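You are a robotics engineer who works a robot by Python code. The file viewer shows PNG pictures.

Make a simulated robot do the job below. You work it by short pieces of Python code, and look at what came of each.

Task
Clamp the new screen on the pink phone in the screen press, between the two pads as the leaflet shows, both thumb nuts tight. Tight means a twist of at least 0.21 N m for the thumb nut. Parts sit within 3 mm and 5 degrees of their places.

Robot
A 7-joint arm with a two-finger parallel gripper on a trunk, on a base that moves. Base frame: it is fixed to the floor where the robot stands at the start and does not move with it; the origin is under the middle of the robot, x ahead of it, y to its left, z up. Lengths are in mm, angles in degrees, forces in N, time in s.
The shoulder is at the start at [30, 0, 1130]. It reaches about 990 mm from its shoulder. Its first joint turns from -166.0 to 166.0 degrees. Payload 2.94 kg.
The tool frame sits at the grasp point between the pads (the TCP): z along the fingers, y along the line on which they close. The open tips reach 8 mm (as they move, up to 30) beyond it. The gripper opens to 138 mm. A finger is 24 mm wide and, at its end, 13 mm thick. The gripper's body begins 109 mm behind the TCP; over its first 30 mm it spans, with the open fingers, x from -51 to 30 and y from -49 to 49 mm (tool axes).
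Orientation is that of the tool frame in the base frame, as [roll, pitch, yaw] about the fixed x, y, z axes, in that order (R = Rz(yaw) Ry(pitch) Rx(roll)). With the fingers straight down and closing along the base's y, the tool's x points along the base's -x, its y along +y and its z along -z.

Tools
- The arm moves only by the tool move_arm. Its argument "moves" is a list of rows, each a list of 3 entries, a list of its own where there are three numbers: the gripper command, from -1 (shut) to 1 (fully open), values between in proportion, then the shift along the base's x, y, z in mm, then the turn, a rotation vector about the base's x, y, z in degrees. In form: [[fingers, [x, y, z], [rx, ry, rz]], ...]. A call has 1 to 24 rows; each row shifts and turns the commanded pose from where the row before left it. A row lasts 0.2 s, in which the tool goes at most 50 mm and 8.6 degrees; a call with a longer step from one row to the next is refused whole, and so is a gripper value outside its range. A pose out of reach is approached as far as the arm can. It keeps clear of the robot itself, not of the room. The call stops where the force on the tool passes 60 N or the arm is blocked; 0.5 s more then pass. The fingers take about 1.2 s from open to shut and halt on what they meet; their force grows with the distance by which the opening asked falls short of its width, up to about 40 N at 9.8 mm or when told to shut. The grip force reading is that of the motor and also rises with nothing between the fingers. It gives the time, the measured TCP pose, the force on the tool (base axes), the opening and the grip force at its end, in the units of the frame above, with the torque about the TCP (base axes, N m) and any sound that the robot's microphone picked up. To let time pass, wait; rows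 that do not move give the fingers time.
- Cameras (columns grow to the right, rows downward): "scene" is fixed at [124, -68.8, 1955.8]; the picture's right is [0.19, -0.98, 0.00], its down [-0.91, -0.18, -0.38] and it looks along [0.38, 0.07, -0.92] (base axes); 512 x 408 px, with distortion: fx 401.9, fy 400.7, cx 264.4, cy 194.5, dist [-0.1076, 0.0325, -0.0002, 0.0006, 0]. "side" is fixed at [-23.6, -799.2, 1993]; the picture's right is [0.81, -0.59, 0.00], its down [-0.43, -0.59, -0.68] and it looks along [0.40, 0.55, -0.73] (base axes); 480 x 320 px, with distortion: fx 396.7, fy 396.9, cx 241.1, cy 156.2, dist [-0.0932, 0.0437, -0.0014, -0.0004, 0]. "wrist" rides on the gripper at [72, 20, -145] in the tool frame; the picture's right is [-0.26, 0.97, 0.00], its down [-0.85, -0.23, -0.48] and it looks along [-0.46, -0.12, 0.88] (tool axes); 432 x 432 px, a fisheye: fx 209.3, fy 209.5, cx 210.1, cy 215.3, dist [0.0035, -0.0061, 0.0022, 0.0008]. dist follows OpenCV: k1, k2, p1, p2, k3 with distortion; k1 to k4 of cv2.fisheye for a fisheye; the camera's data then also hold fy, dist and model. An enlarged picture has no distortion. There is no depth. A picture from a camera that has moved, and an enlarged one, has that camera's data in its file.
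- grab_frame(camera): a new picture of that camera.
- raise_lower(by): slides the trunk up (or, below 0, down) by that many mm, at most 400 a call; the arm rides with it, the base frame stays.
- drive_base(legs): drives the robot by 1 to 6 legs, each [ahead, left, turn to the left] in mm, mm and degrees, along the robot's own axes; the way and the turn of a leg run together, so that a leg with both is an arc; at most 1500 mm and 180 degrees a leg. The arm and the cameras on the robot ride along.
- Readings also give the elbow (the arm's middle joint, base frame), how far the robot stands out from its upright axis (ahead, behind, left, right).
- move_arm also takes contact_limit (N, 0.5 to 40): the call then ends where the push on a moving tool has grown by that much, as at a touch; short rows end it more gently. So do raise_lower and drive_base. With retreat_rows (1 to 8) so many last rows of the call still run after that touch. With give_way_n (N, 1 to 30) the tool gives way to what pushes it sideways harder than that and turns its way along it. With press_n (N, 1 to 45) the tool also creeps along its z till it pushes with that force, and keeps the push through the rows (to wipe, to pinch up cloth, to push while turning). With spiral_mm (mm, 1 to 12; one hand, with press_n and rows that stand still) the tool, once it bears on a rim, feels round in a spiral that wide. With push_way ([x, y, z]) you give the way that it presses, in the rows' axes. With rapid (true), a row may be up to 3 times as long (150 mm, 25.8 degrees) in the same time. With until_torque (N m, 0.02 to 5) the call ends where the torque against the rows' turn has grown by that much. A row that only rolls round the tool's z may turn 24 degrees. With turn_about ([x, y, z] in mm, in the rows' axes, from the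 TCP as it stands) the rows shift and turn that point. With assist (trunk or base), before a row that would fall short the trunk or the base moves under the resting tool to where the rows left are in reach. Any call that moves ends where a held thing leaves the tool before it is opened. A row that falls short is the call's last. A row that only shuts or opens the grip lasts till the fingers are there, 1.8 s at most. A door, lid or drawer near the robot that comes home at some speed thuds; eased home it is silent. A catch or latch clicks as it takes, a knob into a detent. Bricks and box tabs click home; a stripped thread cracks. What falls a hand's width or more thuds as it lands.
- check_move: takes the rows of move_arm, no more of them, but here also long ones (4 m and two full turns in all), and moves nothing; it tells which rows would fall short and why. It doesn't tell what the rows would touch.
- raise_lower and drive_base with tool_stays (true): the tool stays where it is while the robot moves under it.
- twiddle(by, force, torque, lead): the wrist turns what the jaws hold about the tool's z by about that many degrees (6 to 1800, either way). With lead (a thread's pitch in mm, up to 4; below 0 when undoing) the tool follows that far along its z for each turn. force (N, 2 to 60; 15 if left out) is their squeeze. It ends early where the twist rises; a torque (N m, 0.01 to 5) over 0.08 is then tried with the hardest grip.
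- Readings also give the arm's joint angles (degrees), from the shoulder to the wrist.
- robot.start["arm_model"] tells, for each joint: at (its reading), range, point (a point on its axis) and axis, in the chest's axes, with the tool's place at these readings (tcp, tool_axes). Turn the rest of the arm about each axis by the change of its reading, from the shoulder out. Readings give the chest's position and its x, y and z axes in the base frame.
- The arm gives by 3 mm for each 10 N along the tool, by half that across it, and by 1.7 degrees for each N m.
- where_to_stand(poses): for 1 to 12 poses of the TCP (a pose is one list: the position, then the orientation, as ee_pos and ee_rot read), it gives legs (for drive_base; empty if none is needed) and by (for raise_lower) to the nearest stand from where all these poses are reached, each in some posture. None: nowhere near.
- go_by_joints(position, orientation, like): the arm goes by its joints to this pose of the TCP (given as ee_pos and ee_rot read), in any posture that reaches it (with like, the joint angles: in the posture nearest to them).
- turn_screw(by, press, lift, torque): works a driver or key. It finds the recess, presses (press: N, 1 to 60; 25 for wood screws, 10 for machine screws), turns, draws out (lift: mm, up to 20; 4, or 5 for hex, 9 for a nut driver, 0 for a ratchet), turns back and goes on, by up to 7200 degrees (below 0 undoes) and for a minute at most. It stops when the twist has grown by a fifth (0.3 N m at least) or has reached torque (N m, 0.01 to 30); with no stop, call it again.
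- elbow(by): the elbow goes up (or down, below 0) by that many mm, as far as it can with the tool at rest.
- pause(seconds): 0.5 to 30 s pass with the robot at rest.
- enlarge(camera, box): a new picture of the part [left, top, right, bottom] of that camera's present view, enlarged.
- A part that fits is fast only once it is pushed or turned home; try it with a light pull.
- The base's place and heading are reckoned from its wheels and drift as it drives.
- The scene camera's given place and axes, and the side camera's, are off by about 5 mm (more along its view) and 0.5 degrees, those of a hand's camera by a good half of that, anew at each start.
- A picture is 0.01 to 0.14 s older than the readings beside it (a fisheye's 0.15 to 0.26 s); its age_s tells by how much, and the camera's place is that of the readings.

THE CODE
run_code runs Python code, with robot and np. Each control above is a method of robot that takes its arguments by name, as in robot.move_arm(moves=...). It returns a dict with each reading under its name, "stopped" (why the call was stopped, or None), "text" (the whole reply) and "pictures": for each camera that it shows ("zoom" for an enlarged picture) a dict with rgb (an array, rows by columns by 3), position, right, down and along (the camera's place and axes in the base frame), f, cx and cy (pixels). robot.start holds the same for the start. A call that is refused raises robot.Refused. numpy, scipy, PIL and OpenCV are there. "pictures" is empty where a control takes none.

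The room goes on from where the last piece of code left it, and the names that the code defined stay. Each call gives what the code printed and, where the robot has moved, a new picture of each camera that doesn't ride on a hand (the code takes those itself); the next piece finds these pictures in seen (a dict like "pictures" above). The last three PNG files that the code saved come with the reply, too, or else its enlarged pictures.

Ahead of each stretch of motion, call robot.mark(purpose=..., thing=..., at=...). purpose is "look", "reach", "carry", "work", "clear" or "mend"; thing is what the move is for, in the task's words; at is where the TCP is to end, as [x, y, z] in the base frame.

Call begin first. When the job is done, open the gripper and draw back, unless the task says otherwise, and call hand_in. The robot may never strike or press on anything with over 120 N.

Request:
begin()

```text
The code runs in /workdir/runs/start0.
time_s: 0.0
ee_pos: [291.1, 324.4, 1157.9]
ee_rot: [180.0, -0.1, 180.0]
wrist_force: [-0.5, 0.6, -0.1]
wrist_torque: [-0.01, 0.0, 0.0]
grip_width: 137.6
grip_force: 0.0
joint angles: [-35.0, 5.8, 17.8, 99.0, -1.9, 75.5, 53.2]
elbow: [83.3, 48.2, 1485.3]
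trunk travel left (down, up): [-350.0, 104.0]
robot x, y, heading: [1.1, -2.9, 0.0]
stands out: [341.0, 283.0, 418.0, 283.0]
chest position: [0.2, 0.4, 1129.8]
chest axes: [[1.0, 0.0, 0.0], [0.0, 1.0, 0.0], [0.0, 0.0, 1.0]]
at 0 s; pictures: scene, side
```

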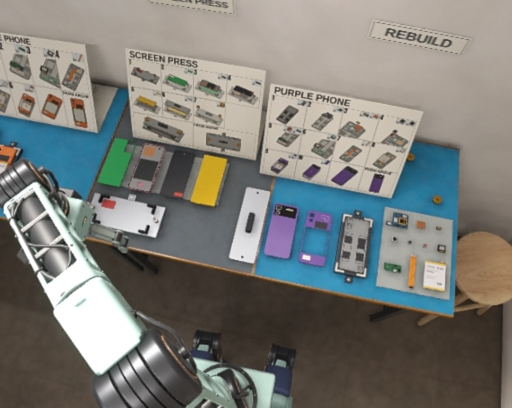

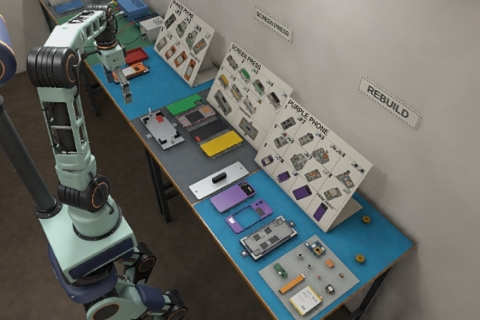

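```python
from PIL import Image
import cv2
print(robot.start.keys())
def save(p,name,scale=1):
    im=Image.fromarray(p['rgb'].astype(np.uint8))
    if scale!=1: im=im.resize((int(im.width*scale),int(im.height*scale)),Image.LANCZOS)
    im.save(name)
r=robot.enlarge(camera='scene',box=[120,40,275,165]); z1=r['pictures']['zoom']; print(z1['rgb'].shape, {k:v for k,v in z1.items() if k!='rgb'})
save(z1,'a.png')
r=robot.enlarge(camera='scene',box=[80,130,280,280]); z2=r['pictures']['zoom']; save(z2,'b.png')
r=robot.grab_frame(camera='wrist'); w=r['pictures']['wrist']; save(w,'c.png',2); print({k:v for k,v in w.items() if k!='rgb'})
```

```text
dict_keys(['stopped', 'text', 'time_s', 'ee_pos', 'ee_rot', 'wrist_force', 'wrist_torque', 'grip_width', 'grip_force', 'joint angles', 'elbow', 'trunk travel left (down, up)', 'robot x, y, heading', 'stands out', 'chest position', 'chest axes', 'pictures', 'arm_model'])
(410, 512, 3) {'position': array([ 124. ,  -68.8, 1955.8]), 'right': array([ 0.191 , -0.9816,  0.    ]), 'down': array([-0.9062, -0.1763, -0.3843]), 'along': array([ 0.3772,  0.0734, -0.9232]), 'f': 1266.2, 'cx': 473.3, 'cy': 502.8, 'age_s': 0.12}
{'position': array([ 218. ,  343.3, 1303.2]), 'right': array([ 2.615e-01,  9.652e-01, -9.000e-04]), 'down': array([ 0.8496, -0.2297,  0.4746]), 'along': array([ 0.4579, -0.125 , -0.8801]), 'f': 209.3, 'cx': 210.1, 'cy': 215.3, 'fy': 209.5, 'dist': array([ 0.0035, -0.0061,  0.0022,  0.0008]), 'model': 'fisheye', 'age_s': 0.233}
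at 0 s; pictures: a.png, b.png, c.png
```

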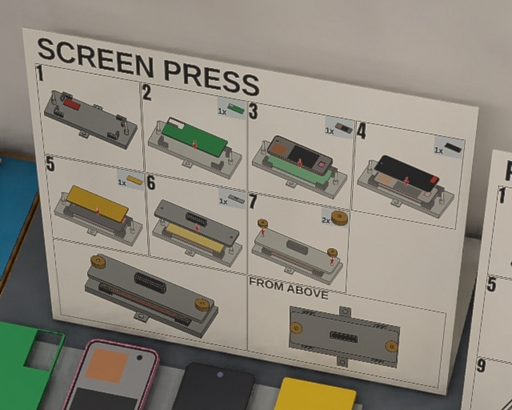

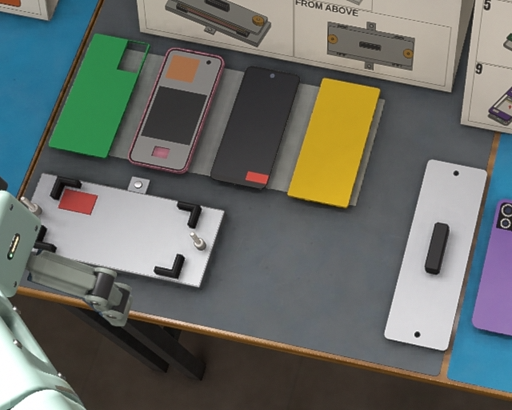

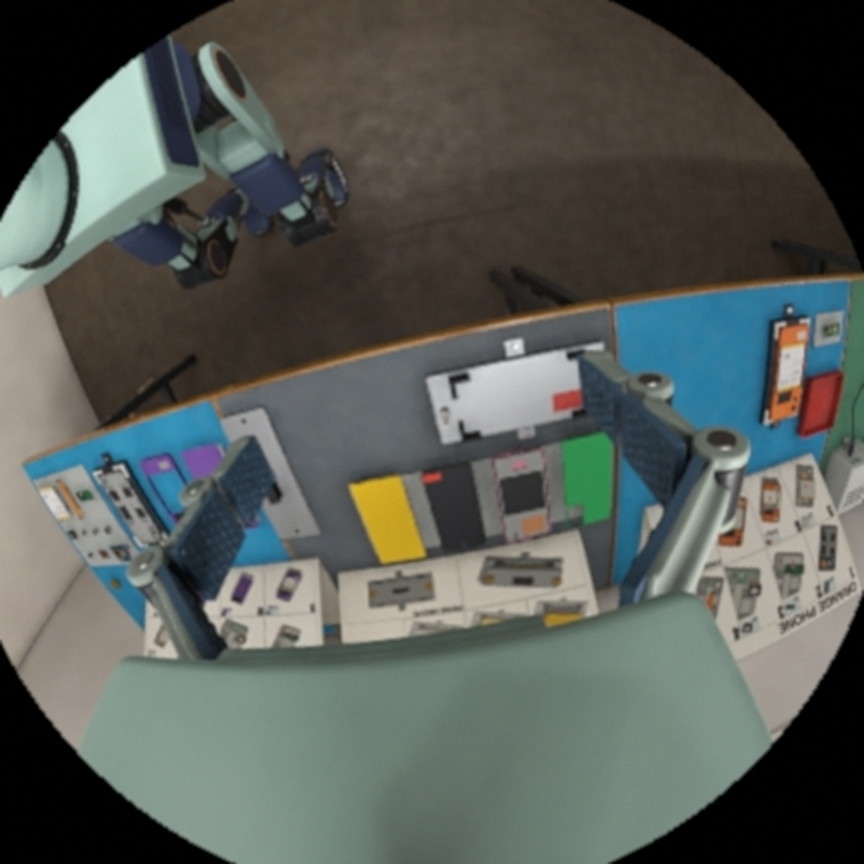

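```python
def zoom(cam,box,name=None,scale=1):
    r=robot.enlarge(camera=cam,box=box); z=r['pictures']['zoom']
    if name: save(z,name,scale)
    return z
zoom('scene',[125,58,200,118],'a.png',2)
zoom('scene',[190,66,265,126],'b.png',2)
zoom('scene',[130,98,250,160],'c.png',2)
```

```text
at 0 s; pictures: a.png, b.png, c.png
```

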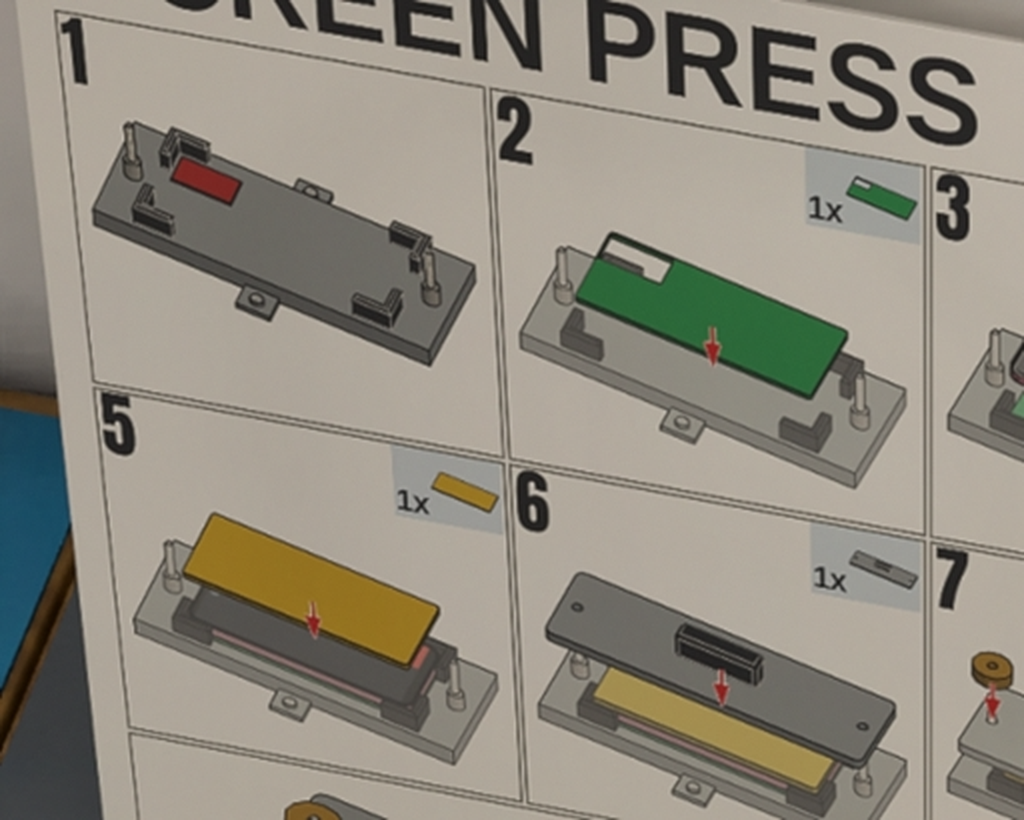

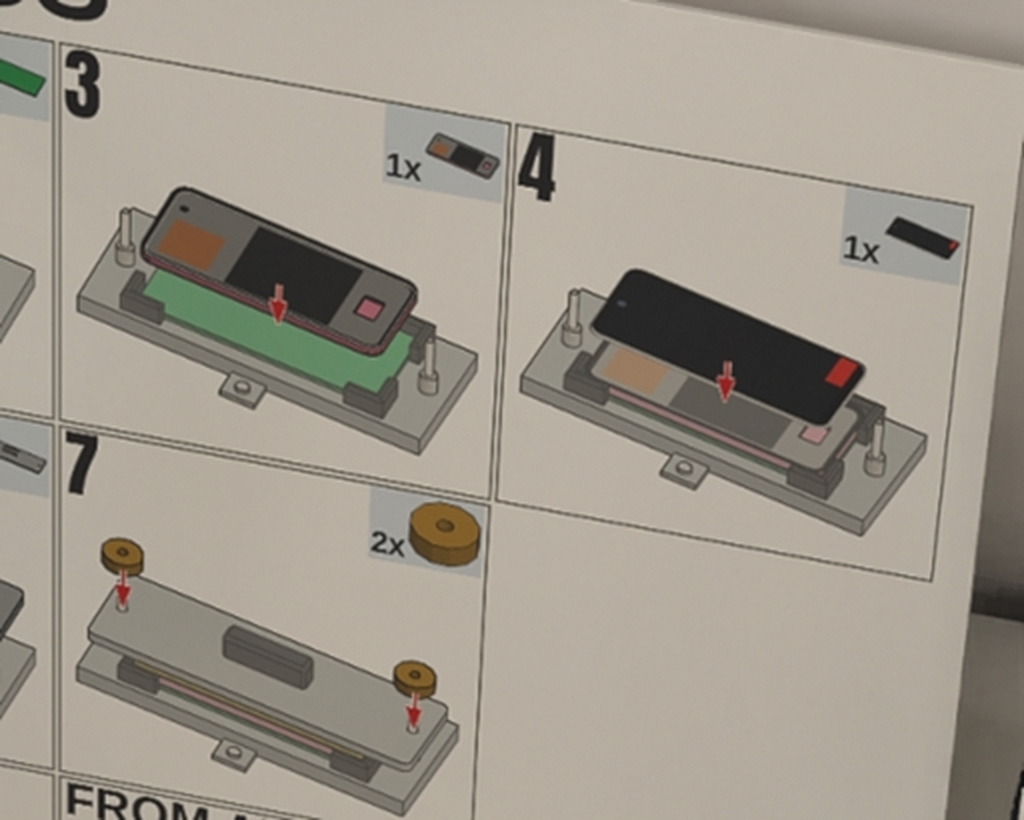

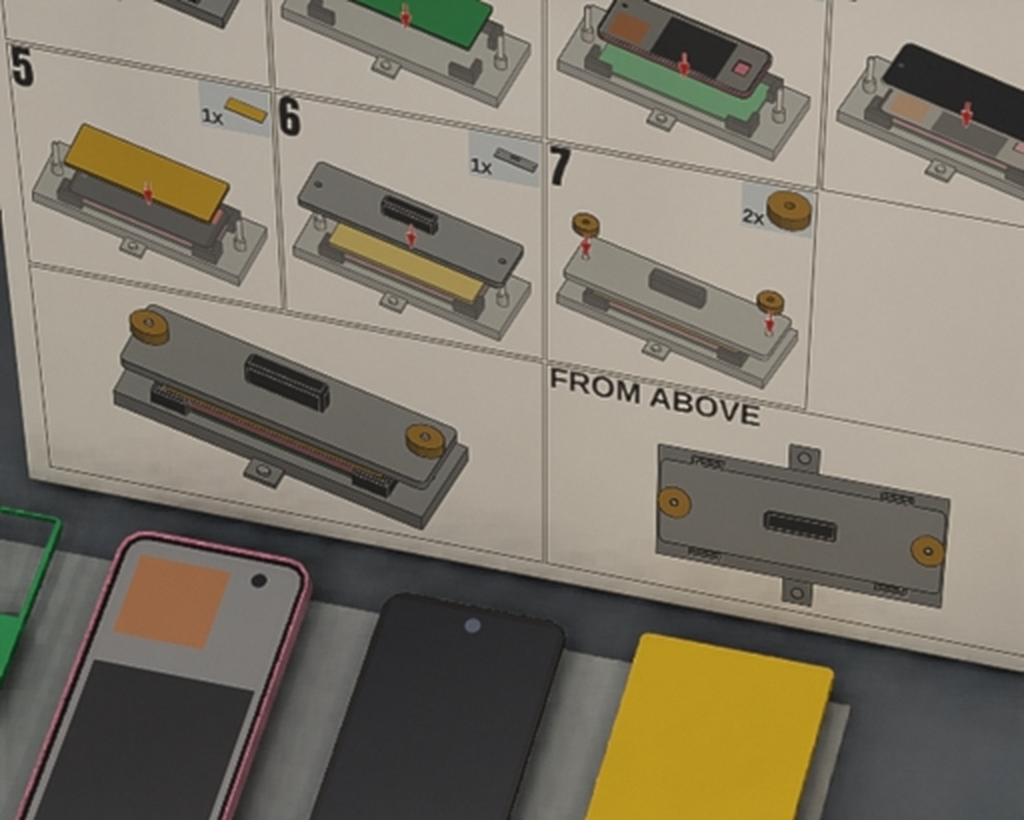

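```python
zoom('scene',[370,130,470,230],'a.png',2)
zoom('side',[310,180,420,290],'b.png',2)
zoom('side',[130,85,260,205],'c.png',2)
print(robot.start['arm_model'])
```

```text
{'at': [-34.95, 5.83, 17.83, 99.0, -1.85, 75.45, 53.16], 'range': [[-164.0, 164.0], [-84.0, 118.0], [-147.0, 147.0], [2.0, 147.0], [-164.0, 164.0], [-115.0, 115.0], [-172.0, 172.0]], 'point': [[30.0, 0.0, -140.0], [30.0, 0.0, 0.0], [39.0, 6.3, 107.4], [80.5, 48.1, 354.8], [151.6, 141.1, 359.8], [289.7, 325.4, 300.0], [289.7, 325.4, 230.0]], 'axis': [[0.0, 0.0, -1.0], [-0.5729, 0.8196, 0.0], [0.0833, 0.0582, 0.9948], [-0.7951, 0.6057, 0.0311], [0.5804, 0.7747, -0.2512], [-0.8003, 0.5995, -0.0001], [0.0001, -0.0001, -1.0]], 'slides': [False, False, False, False, False, False, False], 'tcp': [289.7, 325.4, 28.0], 'tool_axes': [[-1.0, -0.0001, -0.0001], [-0.0001, 1.0, -0.0001], [0.0001, -0.0001, -1.0]]}
at 0 s; pictures: a.png, b.png, c.png
```

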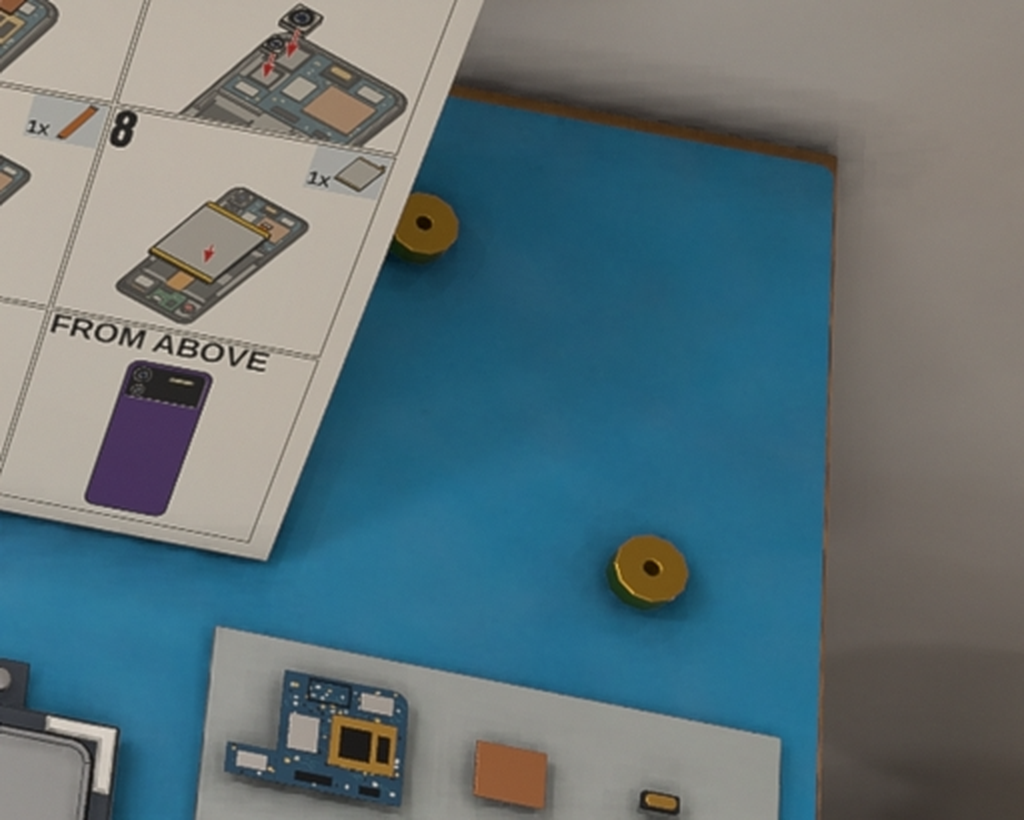

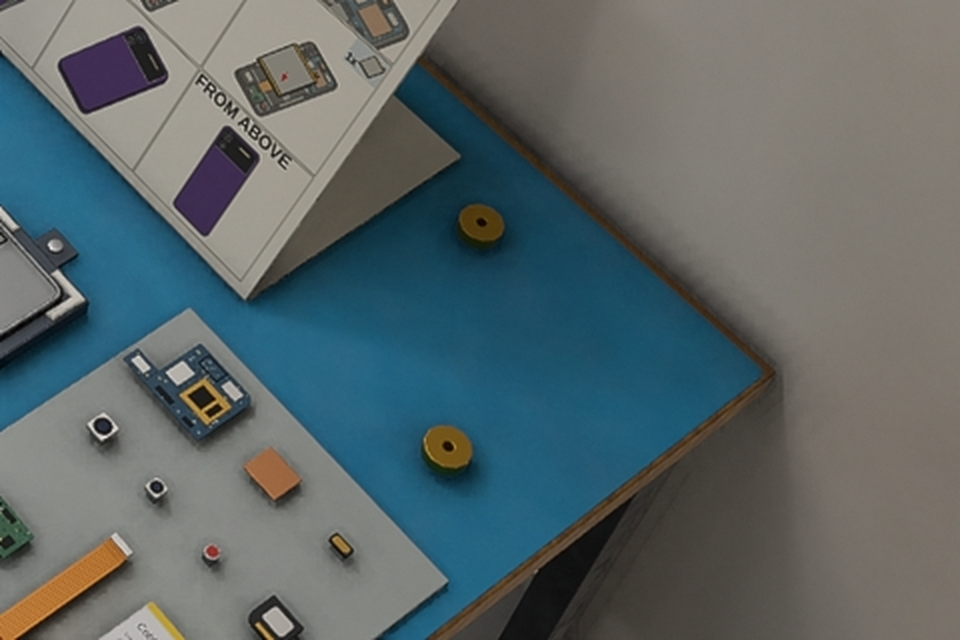

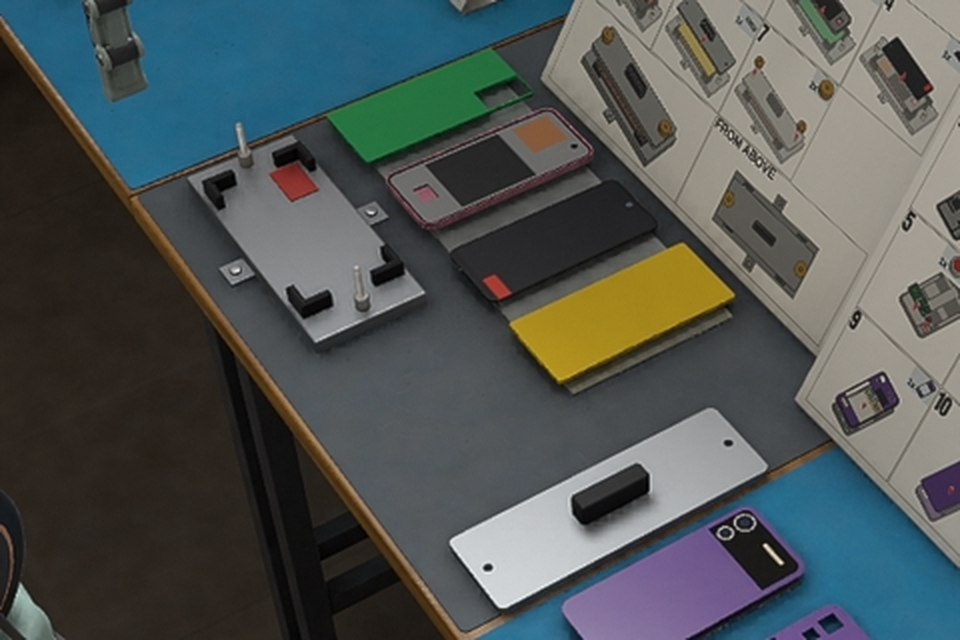

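```python
from scipy.spatial.transform import Rotation as Rot
from scipy.optimize import least_squares
def ray(p,u,v):
    x=(u-p['cx'])/p['f']; y=(v-p['cy'])/p.get('fy',p['f'])
    if p.get('model')=='fisheye':
        td=np.hypot(x,y); th=td; k=p['dist']
        for _ in range(20):
            th=td/(1+k[0]*th**2+k[1]*th**4+k[2]*th**6+k[3]*th**8)
        d=np.array([np.sin(th)*x/max(td,1e-9),np.sin(th)*y/max(td,1e-9),np.cos(th)])
    elif 'dist' in p and p['dist'] is not None:
        K=np.array([[p['f'],0,p['cx']],[0,p.get('fy',p['f']),p['cy']],[0,0,1]])
        q=cv2.undistortPoints(np.array([[[u,v]]],float),K,np.array(p['dist'],float))[0,0]
        d=np.array([q[0],q[1],1.])
    else: d=np.array([x,y,1.])
    D=d[0]*np.array(p['right'])+d[1]*np.array(p['down'])+d[2]*np.array(p['along'])
    return np.array(p['position'],float),D/np.linalg.norm(D)
def proj(p,X):
    X=np.asarray(X,float); d=X-np.array(p['position'])
    a=d@np.array(p['right']); b=d@np.array(p['down']); c=d@np.array(p['along'])
    if p.get('model')=='fisheye':
        r=np.hypot(a,b); th=np.arctan2(r,c); k=p['dist']
        td=th*(1+k[0]*th**2+k[1]*th**4+k[2]*th**6+k[3]*th**8)
        x=td*a/np.maximum(r,1e-9); y=td*b/np.maximum(r,1e-9)
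    else:
        x=a/c;y=b/c
        if 'dist' in p and p['dist'] is not None:
            k1,k2,p1,p2,k3=p['dist']; r2=x*x+y*y; s=1+k1*r2+k2*r2**2+k3*r2**3
            x,y=x*s+2*p1*x*y+p2*(r2+2*x*x), y*s+p1*(r2+2*y*y)+2*p2*x*y
    return np.stack([p['cx']+p['f']*x,p['cy']+p.get('fy',p['f'])*y],-1)
def onz(p,u,v,z):
    o,d=ray(p,u,v); return o+d*(z-o[2])/d[2]
def tri(*obs):
    A=np.zeros((3,3));b=np.zeros(3);rs=[]
    for p,u,v in obs:
        o,d=ray(p,u,v);M=np.eye(3)-np.outer(d,d);A+=M;b+=M@o;rs.append((o,M))
    X=np.linalg.solve(A,b)
    return X,[float(np.linalg.norm(M@(X-o))) for o,M in rs]
def s2(u,v,s=2): return ((u+0.5)/s-0.5,(v+0.5)/s-0.5)
np.set_printoptions(precision=2,suppress=True,linewidth=160)
Z={}
Z['sc_press']=zoom('scene',[85,180,175,252],'a.png',2)
Z['sd_press']=zoom('side',[132,98,212,152],'b.png',2)
Z['sc_gp']=zoom('scene',[90,130,180,202],'c.png',2)
for k in Z: print(k,Z[k]['rgb'].shape,Z[k]['f'])
```

```text
sc_press (410, 512, 3) 2191.4
sd_press (320, 480, 3) 2334.3
sc_gp (410, 512, 3) 2195.6
at 0 s; pictures: a.png, b.png, c.png
```

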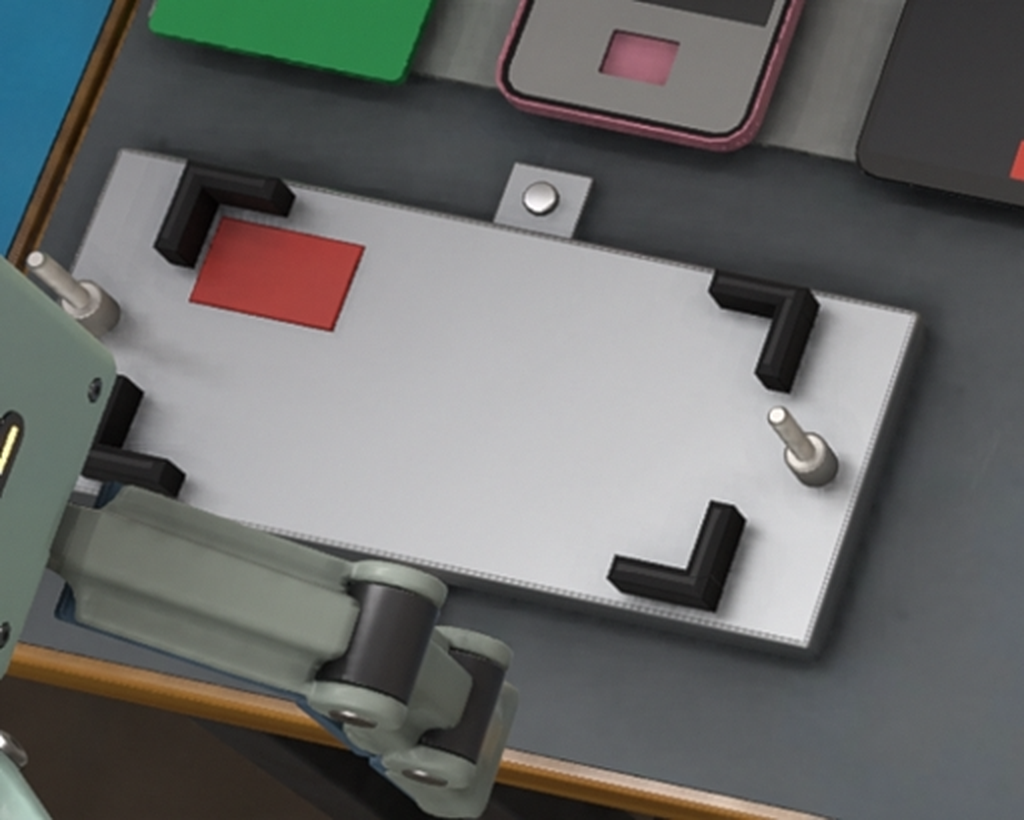

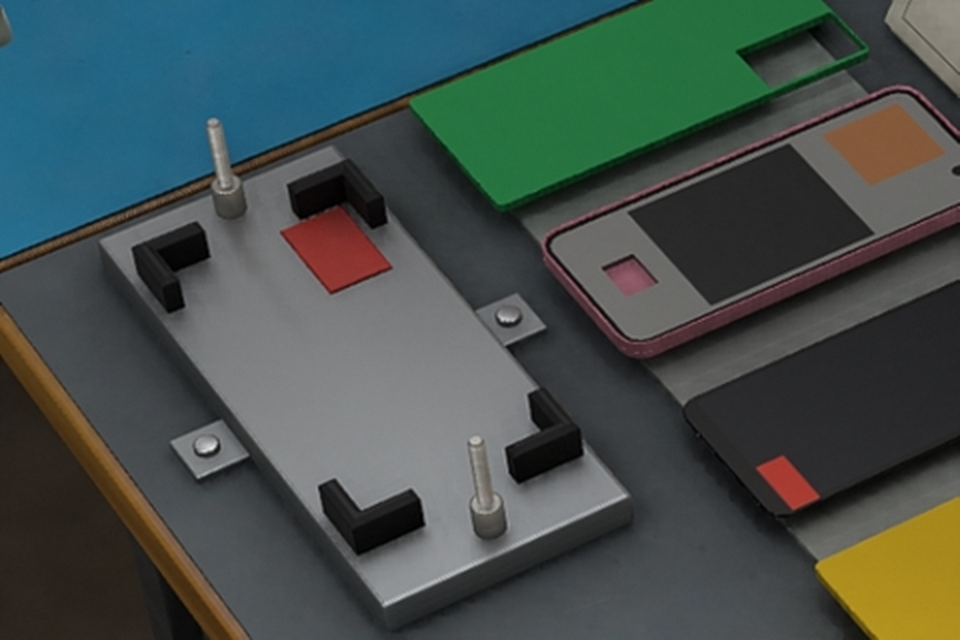

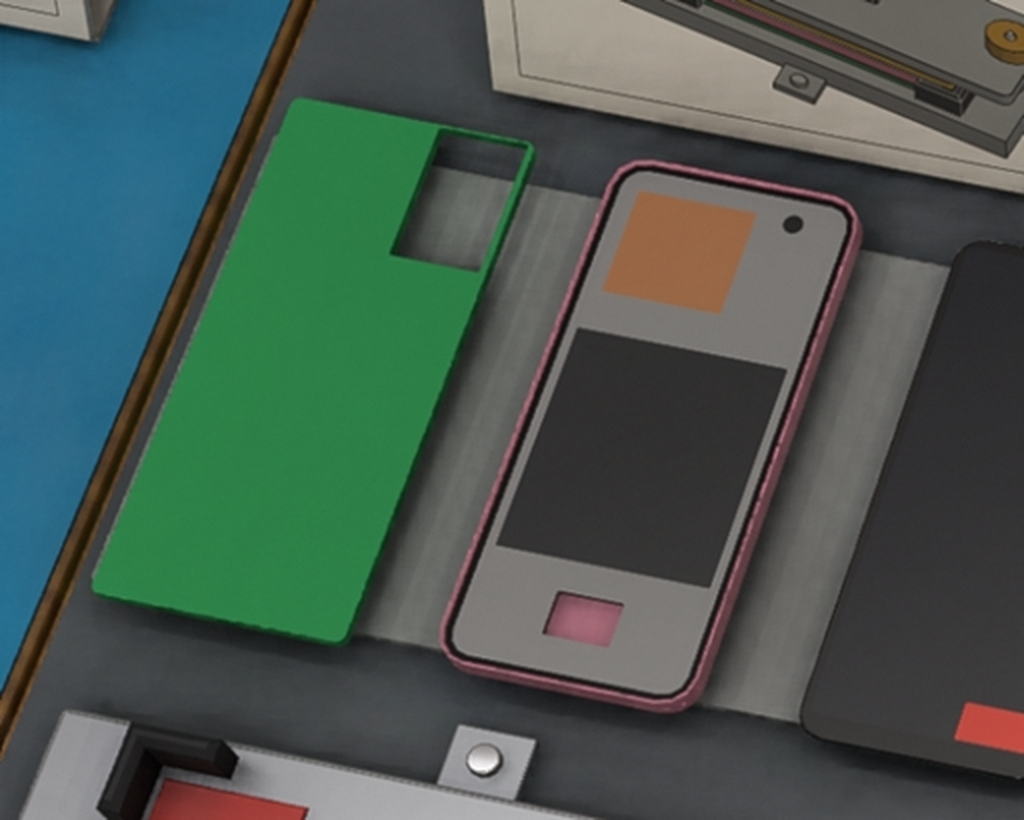

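```python
F={ # name: (scene zoom, u,v),(side zoom,u,v)
'studL':(('sc_press',36,260),('sd_press',213,122)),
'studR':(('sc_press',778,415),('sd_press',476,440)),
'red1':(('sc_press',223,219),('sd_press',339,206)),
'red2':(('sc_press',365,246),('sd_press',392,268)),
'red3':(('sc_press',332,331),('sd_press',332,293)),
'red4':(('sc_press',190,300),('sd_press',280,231)),
'bolt':(('sc_press',540,197),('sd_press',508,314)),
'cFR':(('sc_press',918,314),('sd_press',630,497)),
'cNR':(('sc_press',808,645),('sd_press',386,606)),
'cFL':(('sc_press',120,150),('sd_press',333,146)),
'bat1':(('sc_gp',578,328),('sd_press',791,144)),
'bat2':(('sc_gp',787,370),('sd_press',874,235)),
'bat3':(('sc_gp',711,587),('sd_press',711,304)),
'bat4':(('sc_gp',497,545),('sd_press',629,211)),
'gw1':(('sc_gp',390,254),('sd_press',737,52)),
}
for k,(a,b) in F.items():
    X,e=tri((Z[a[0]],*s2(a[1],a[2])),(Z[b[0]],*s2(b[1],b[2])))
    print(k,X,np.round(e,1))
Z['sc_sy']=zoom('scene',[152,140,242,212],'a.png',2)
Z['sd_sy']=zoom('side',[172,108,252,162],'b.png',2)
Z['sc_top']=zoom('scene',[200,184,300,264],'c.png',2)
```

```text
studL [444.86 531.01 861.99] [0.7 0.7]
studR [440.58 323.26 860.67] [0.4 0.4]
red1 [478.37 507.05 820.32] [0.4 0.4]
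red2 [478.89 466.7  817.64] [0.3 0.3]
red3 [453.27 466.96 818.2 ] [0.7 0.7]
red4 [453.65 507.89 819.95] [0.4 0.4]
bolt [505.12 427.02 809.32] [0.3 0.3]
cFR [489.83 310.43 814.41] [0.2 0.2]
cNR [391.7 311.6 816.8] [0.3 0.3]
cFL [494.87 545.28 815.43] [0.9 0.9]
bat1 [638.23 439.82 816.85] [0.8 0.8]
bat2 [635.94 375.81 817.1 ] [0.2 0.2]
bat3 [563.91 375.53 820.53] [0.3 0.3]
bat4 [565.7  439.51 820.03] [0.9 0.9]
gw1 [652.29 503.02 814.22] [0.7 0.7]
at 0 s; pictures: a.png, b.png, c.png
```

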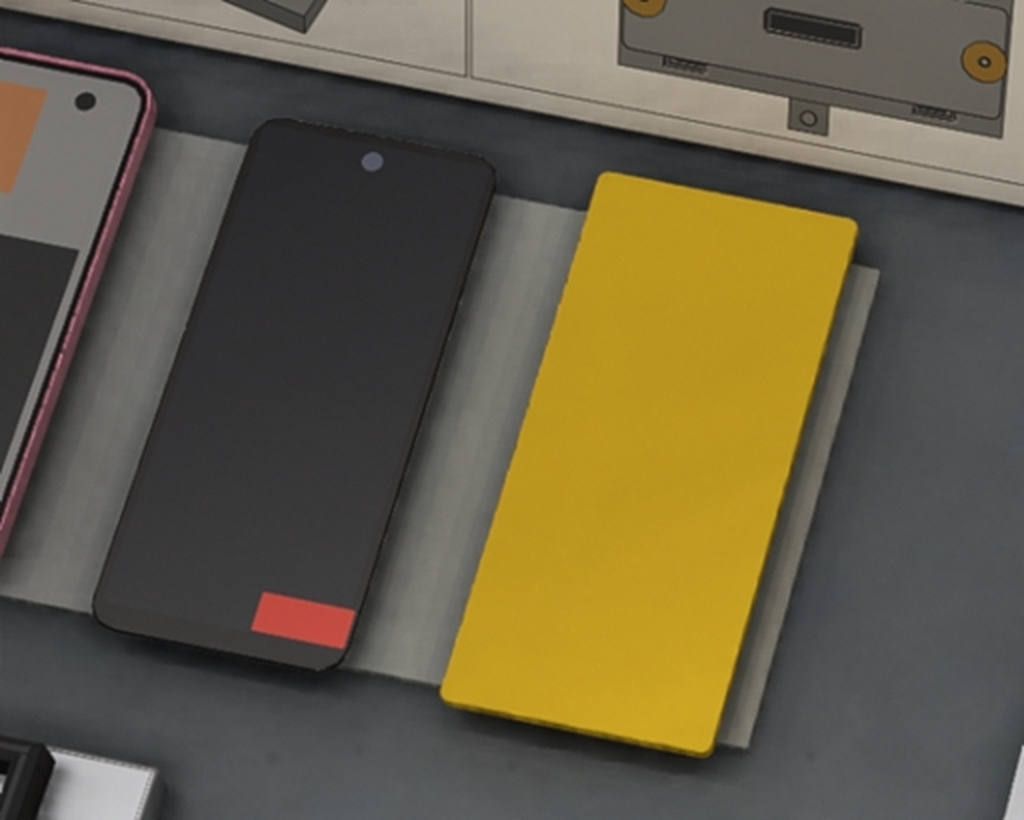

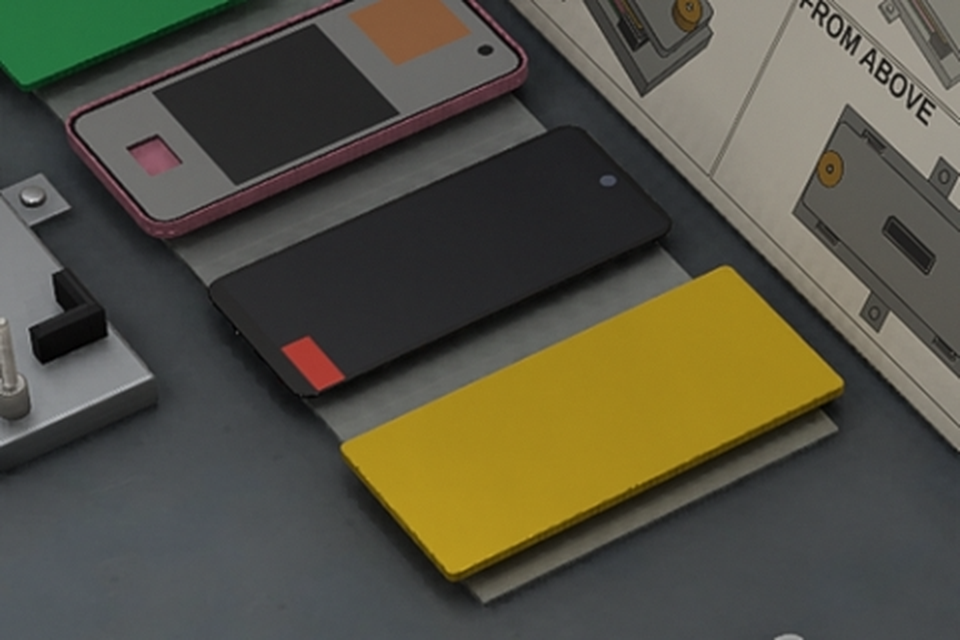

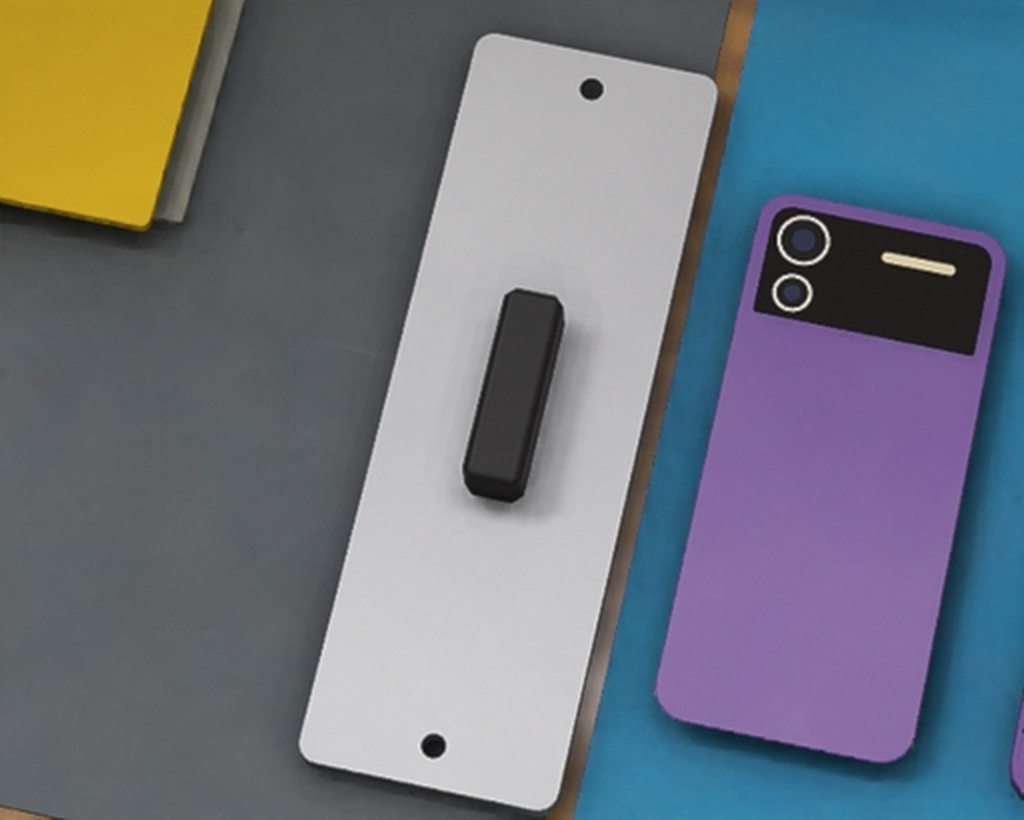

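```python
st=robot.start
Z['w0_press']=zoom('wrist',[205,160,305,232],'a.png',2)
Z['w0_gp']=zoom('wrist',[235,205,315,285],'b.png',2)
Z['w0_sy']=zoom('wrist',[168,215,248,295],'c.png',2)
for k in ['w0_press','w0_gp','w0_sy']: print(k,Z[k]['rgb'].shape,{a:b for a,b in Z[k].items() if a!='rgb'})
print(st['ee_pos'],st['ee_rot'])
```

```text
w0_press (432, 432, 3) {'position': array([ 218. ,  343.3, 1303.2]), 'right': array([ 0.26,  0.97, -0.  ]), 'down': array([ 0.85, -0.23,  0.47]), 'along': array([ 0.46, -0.12, -0.88]), 'f': 823.0, 'cx': 20.3, 'cy': 300.2, 'age_s': 0.233}
w0_gp (432, 432, 3) {'position': array([ 218. ,  343.3, 1303.2]), 'right': array([ 0.26,  0.97, -0.  ]), 'down': array([ 0.85, -0.23,  0.47]), 'along': array([ 0.46, -0.12, -0.88]), 'f': 955.8, 'cx': -114.6, 'cy': 60.3, 'age_s': 0.233}
w0_sy (432, 432, 3) {'position': array([ 218. ,  343.3, 1303.2]), 'right': array([ 0.26,  0.97, -0.  ]), 'down': array([ 0.85, -0.23,  0.47]), 'along': array([ 0.46, -0.12, -0.88]), 'f': 1061.2, 'cx': 227.4, 'cy': 1.1, 'age_s': 0.233}
[291.1, 324.4, 1157.9] [180.0, -0.1, 180.0]
at 0 s; pictures: a.png, b.png, c.png
```

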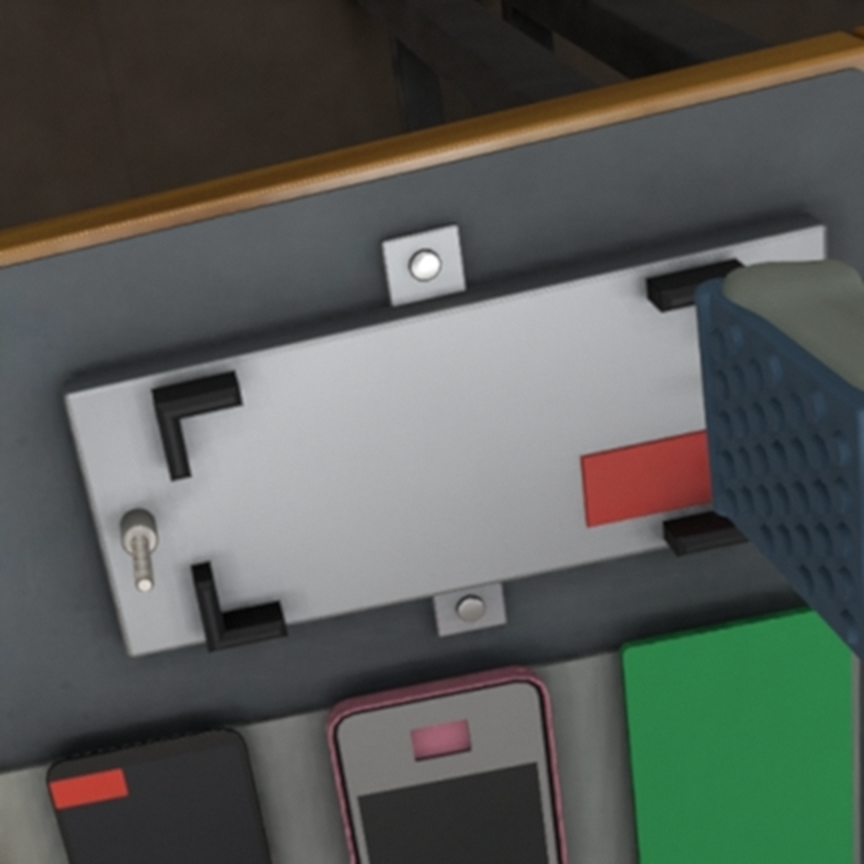

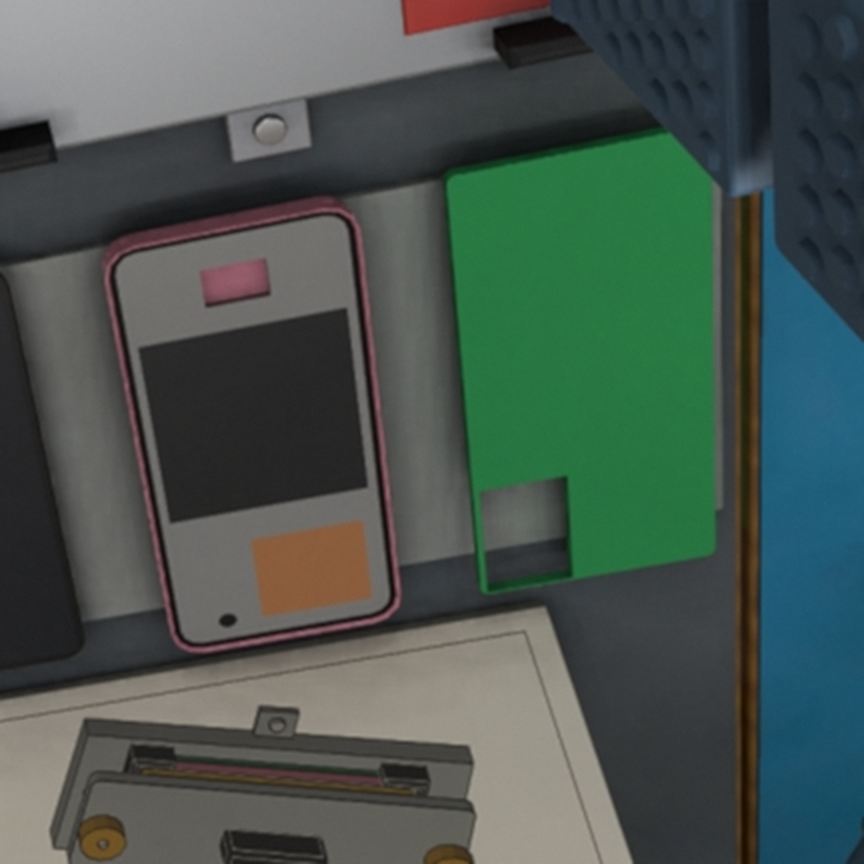

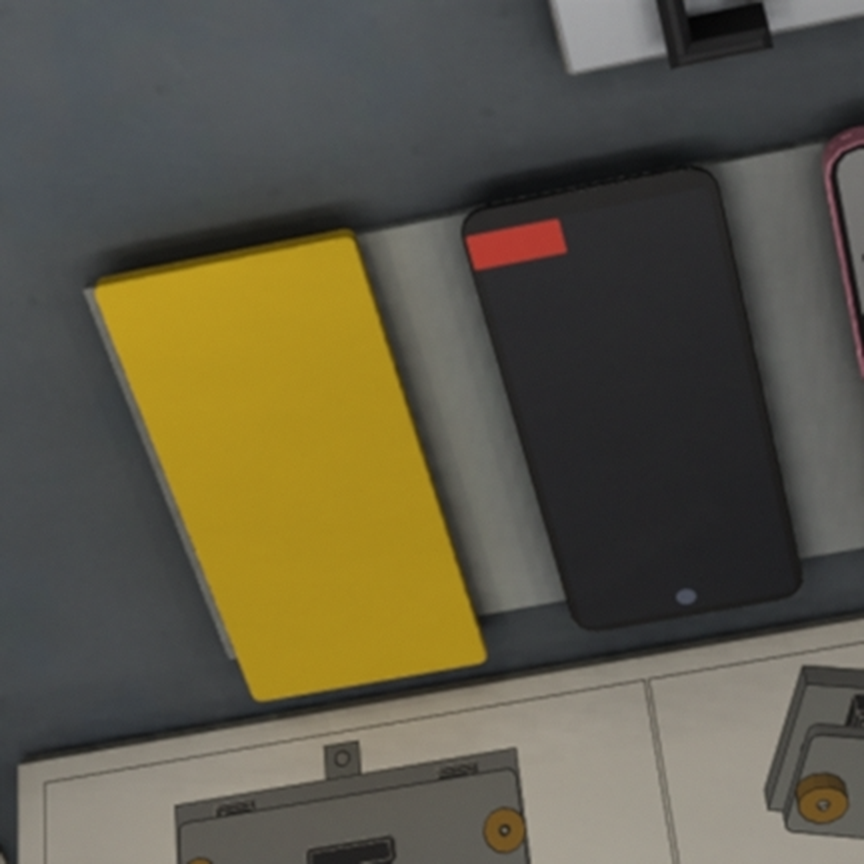

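```python
Z['sd_top']=zoom('side',[180,152,262,206],'a.png',2)
Z['sc_nut']=zoom('scene',[380,142,465,210],'b.png',2)
Z['sd_nut']=zoom('side',[322,208,412,268],'c.png',2)
```

```text
at 0 s; pictures: a.png, b.png, c.png
```

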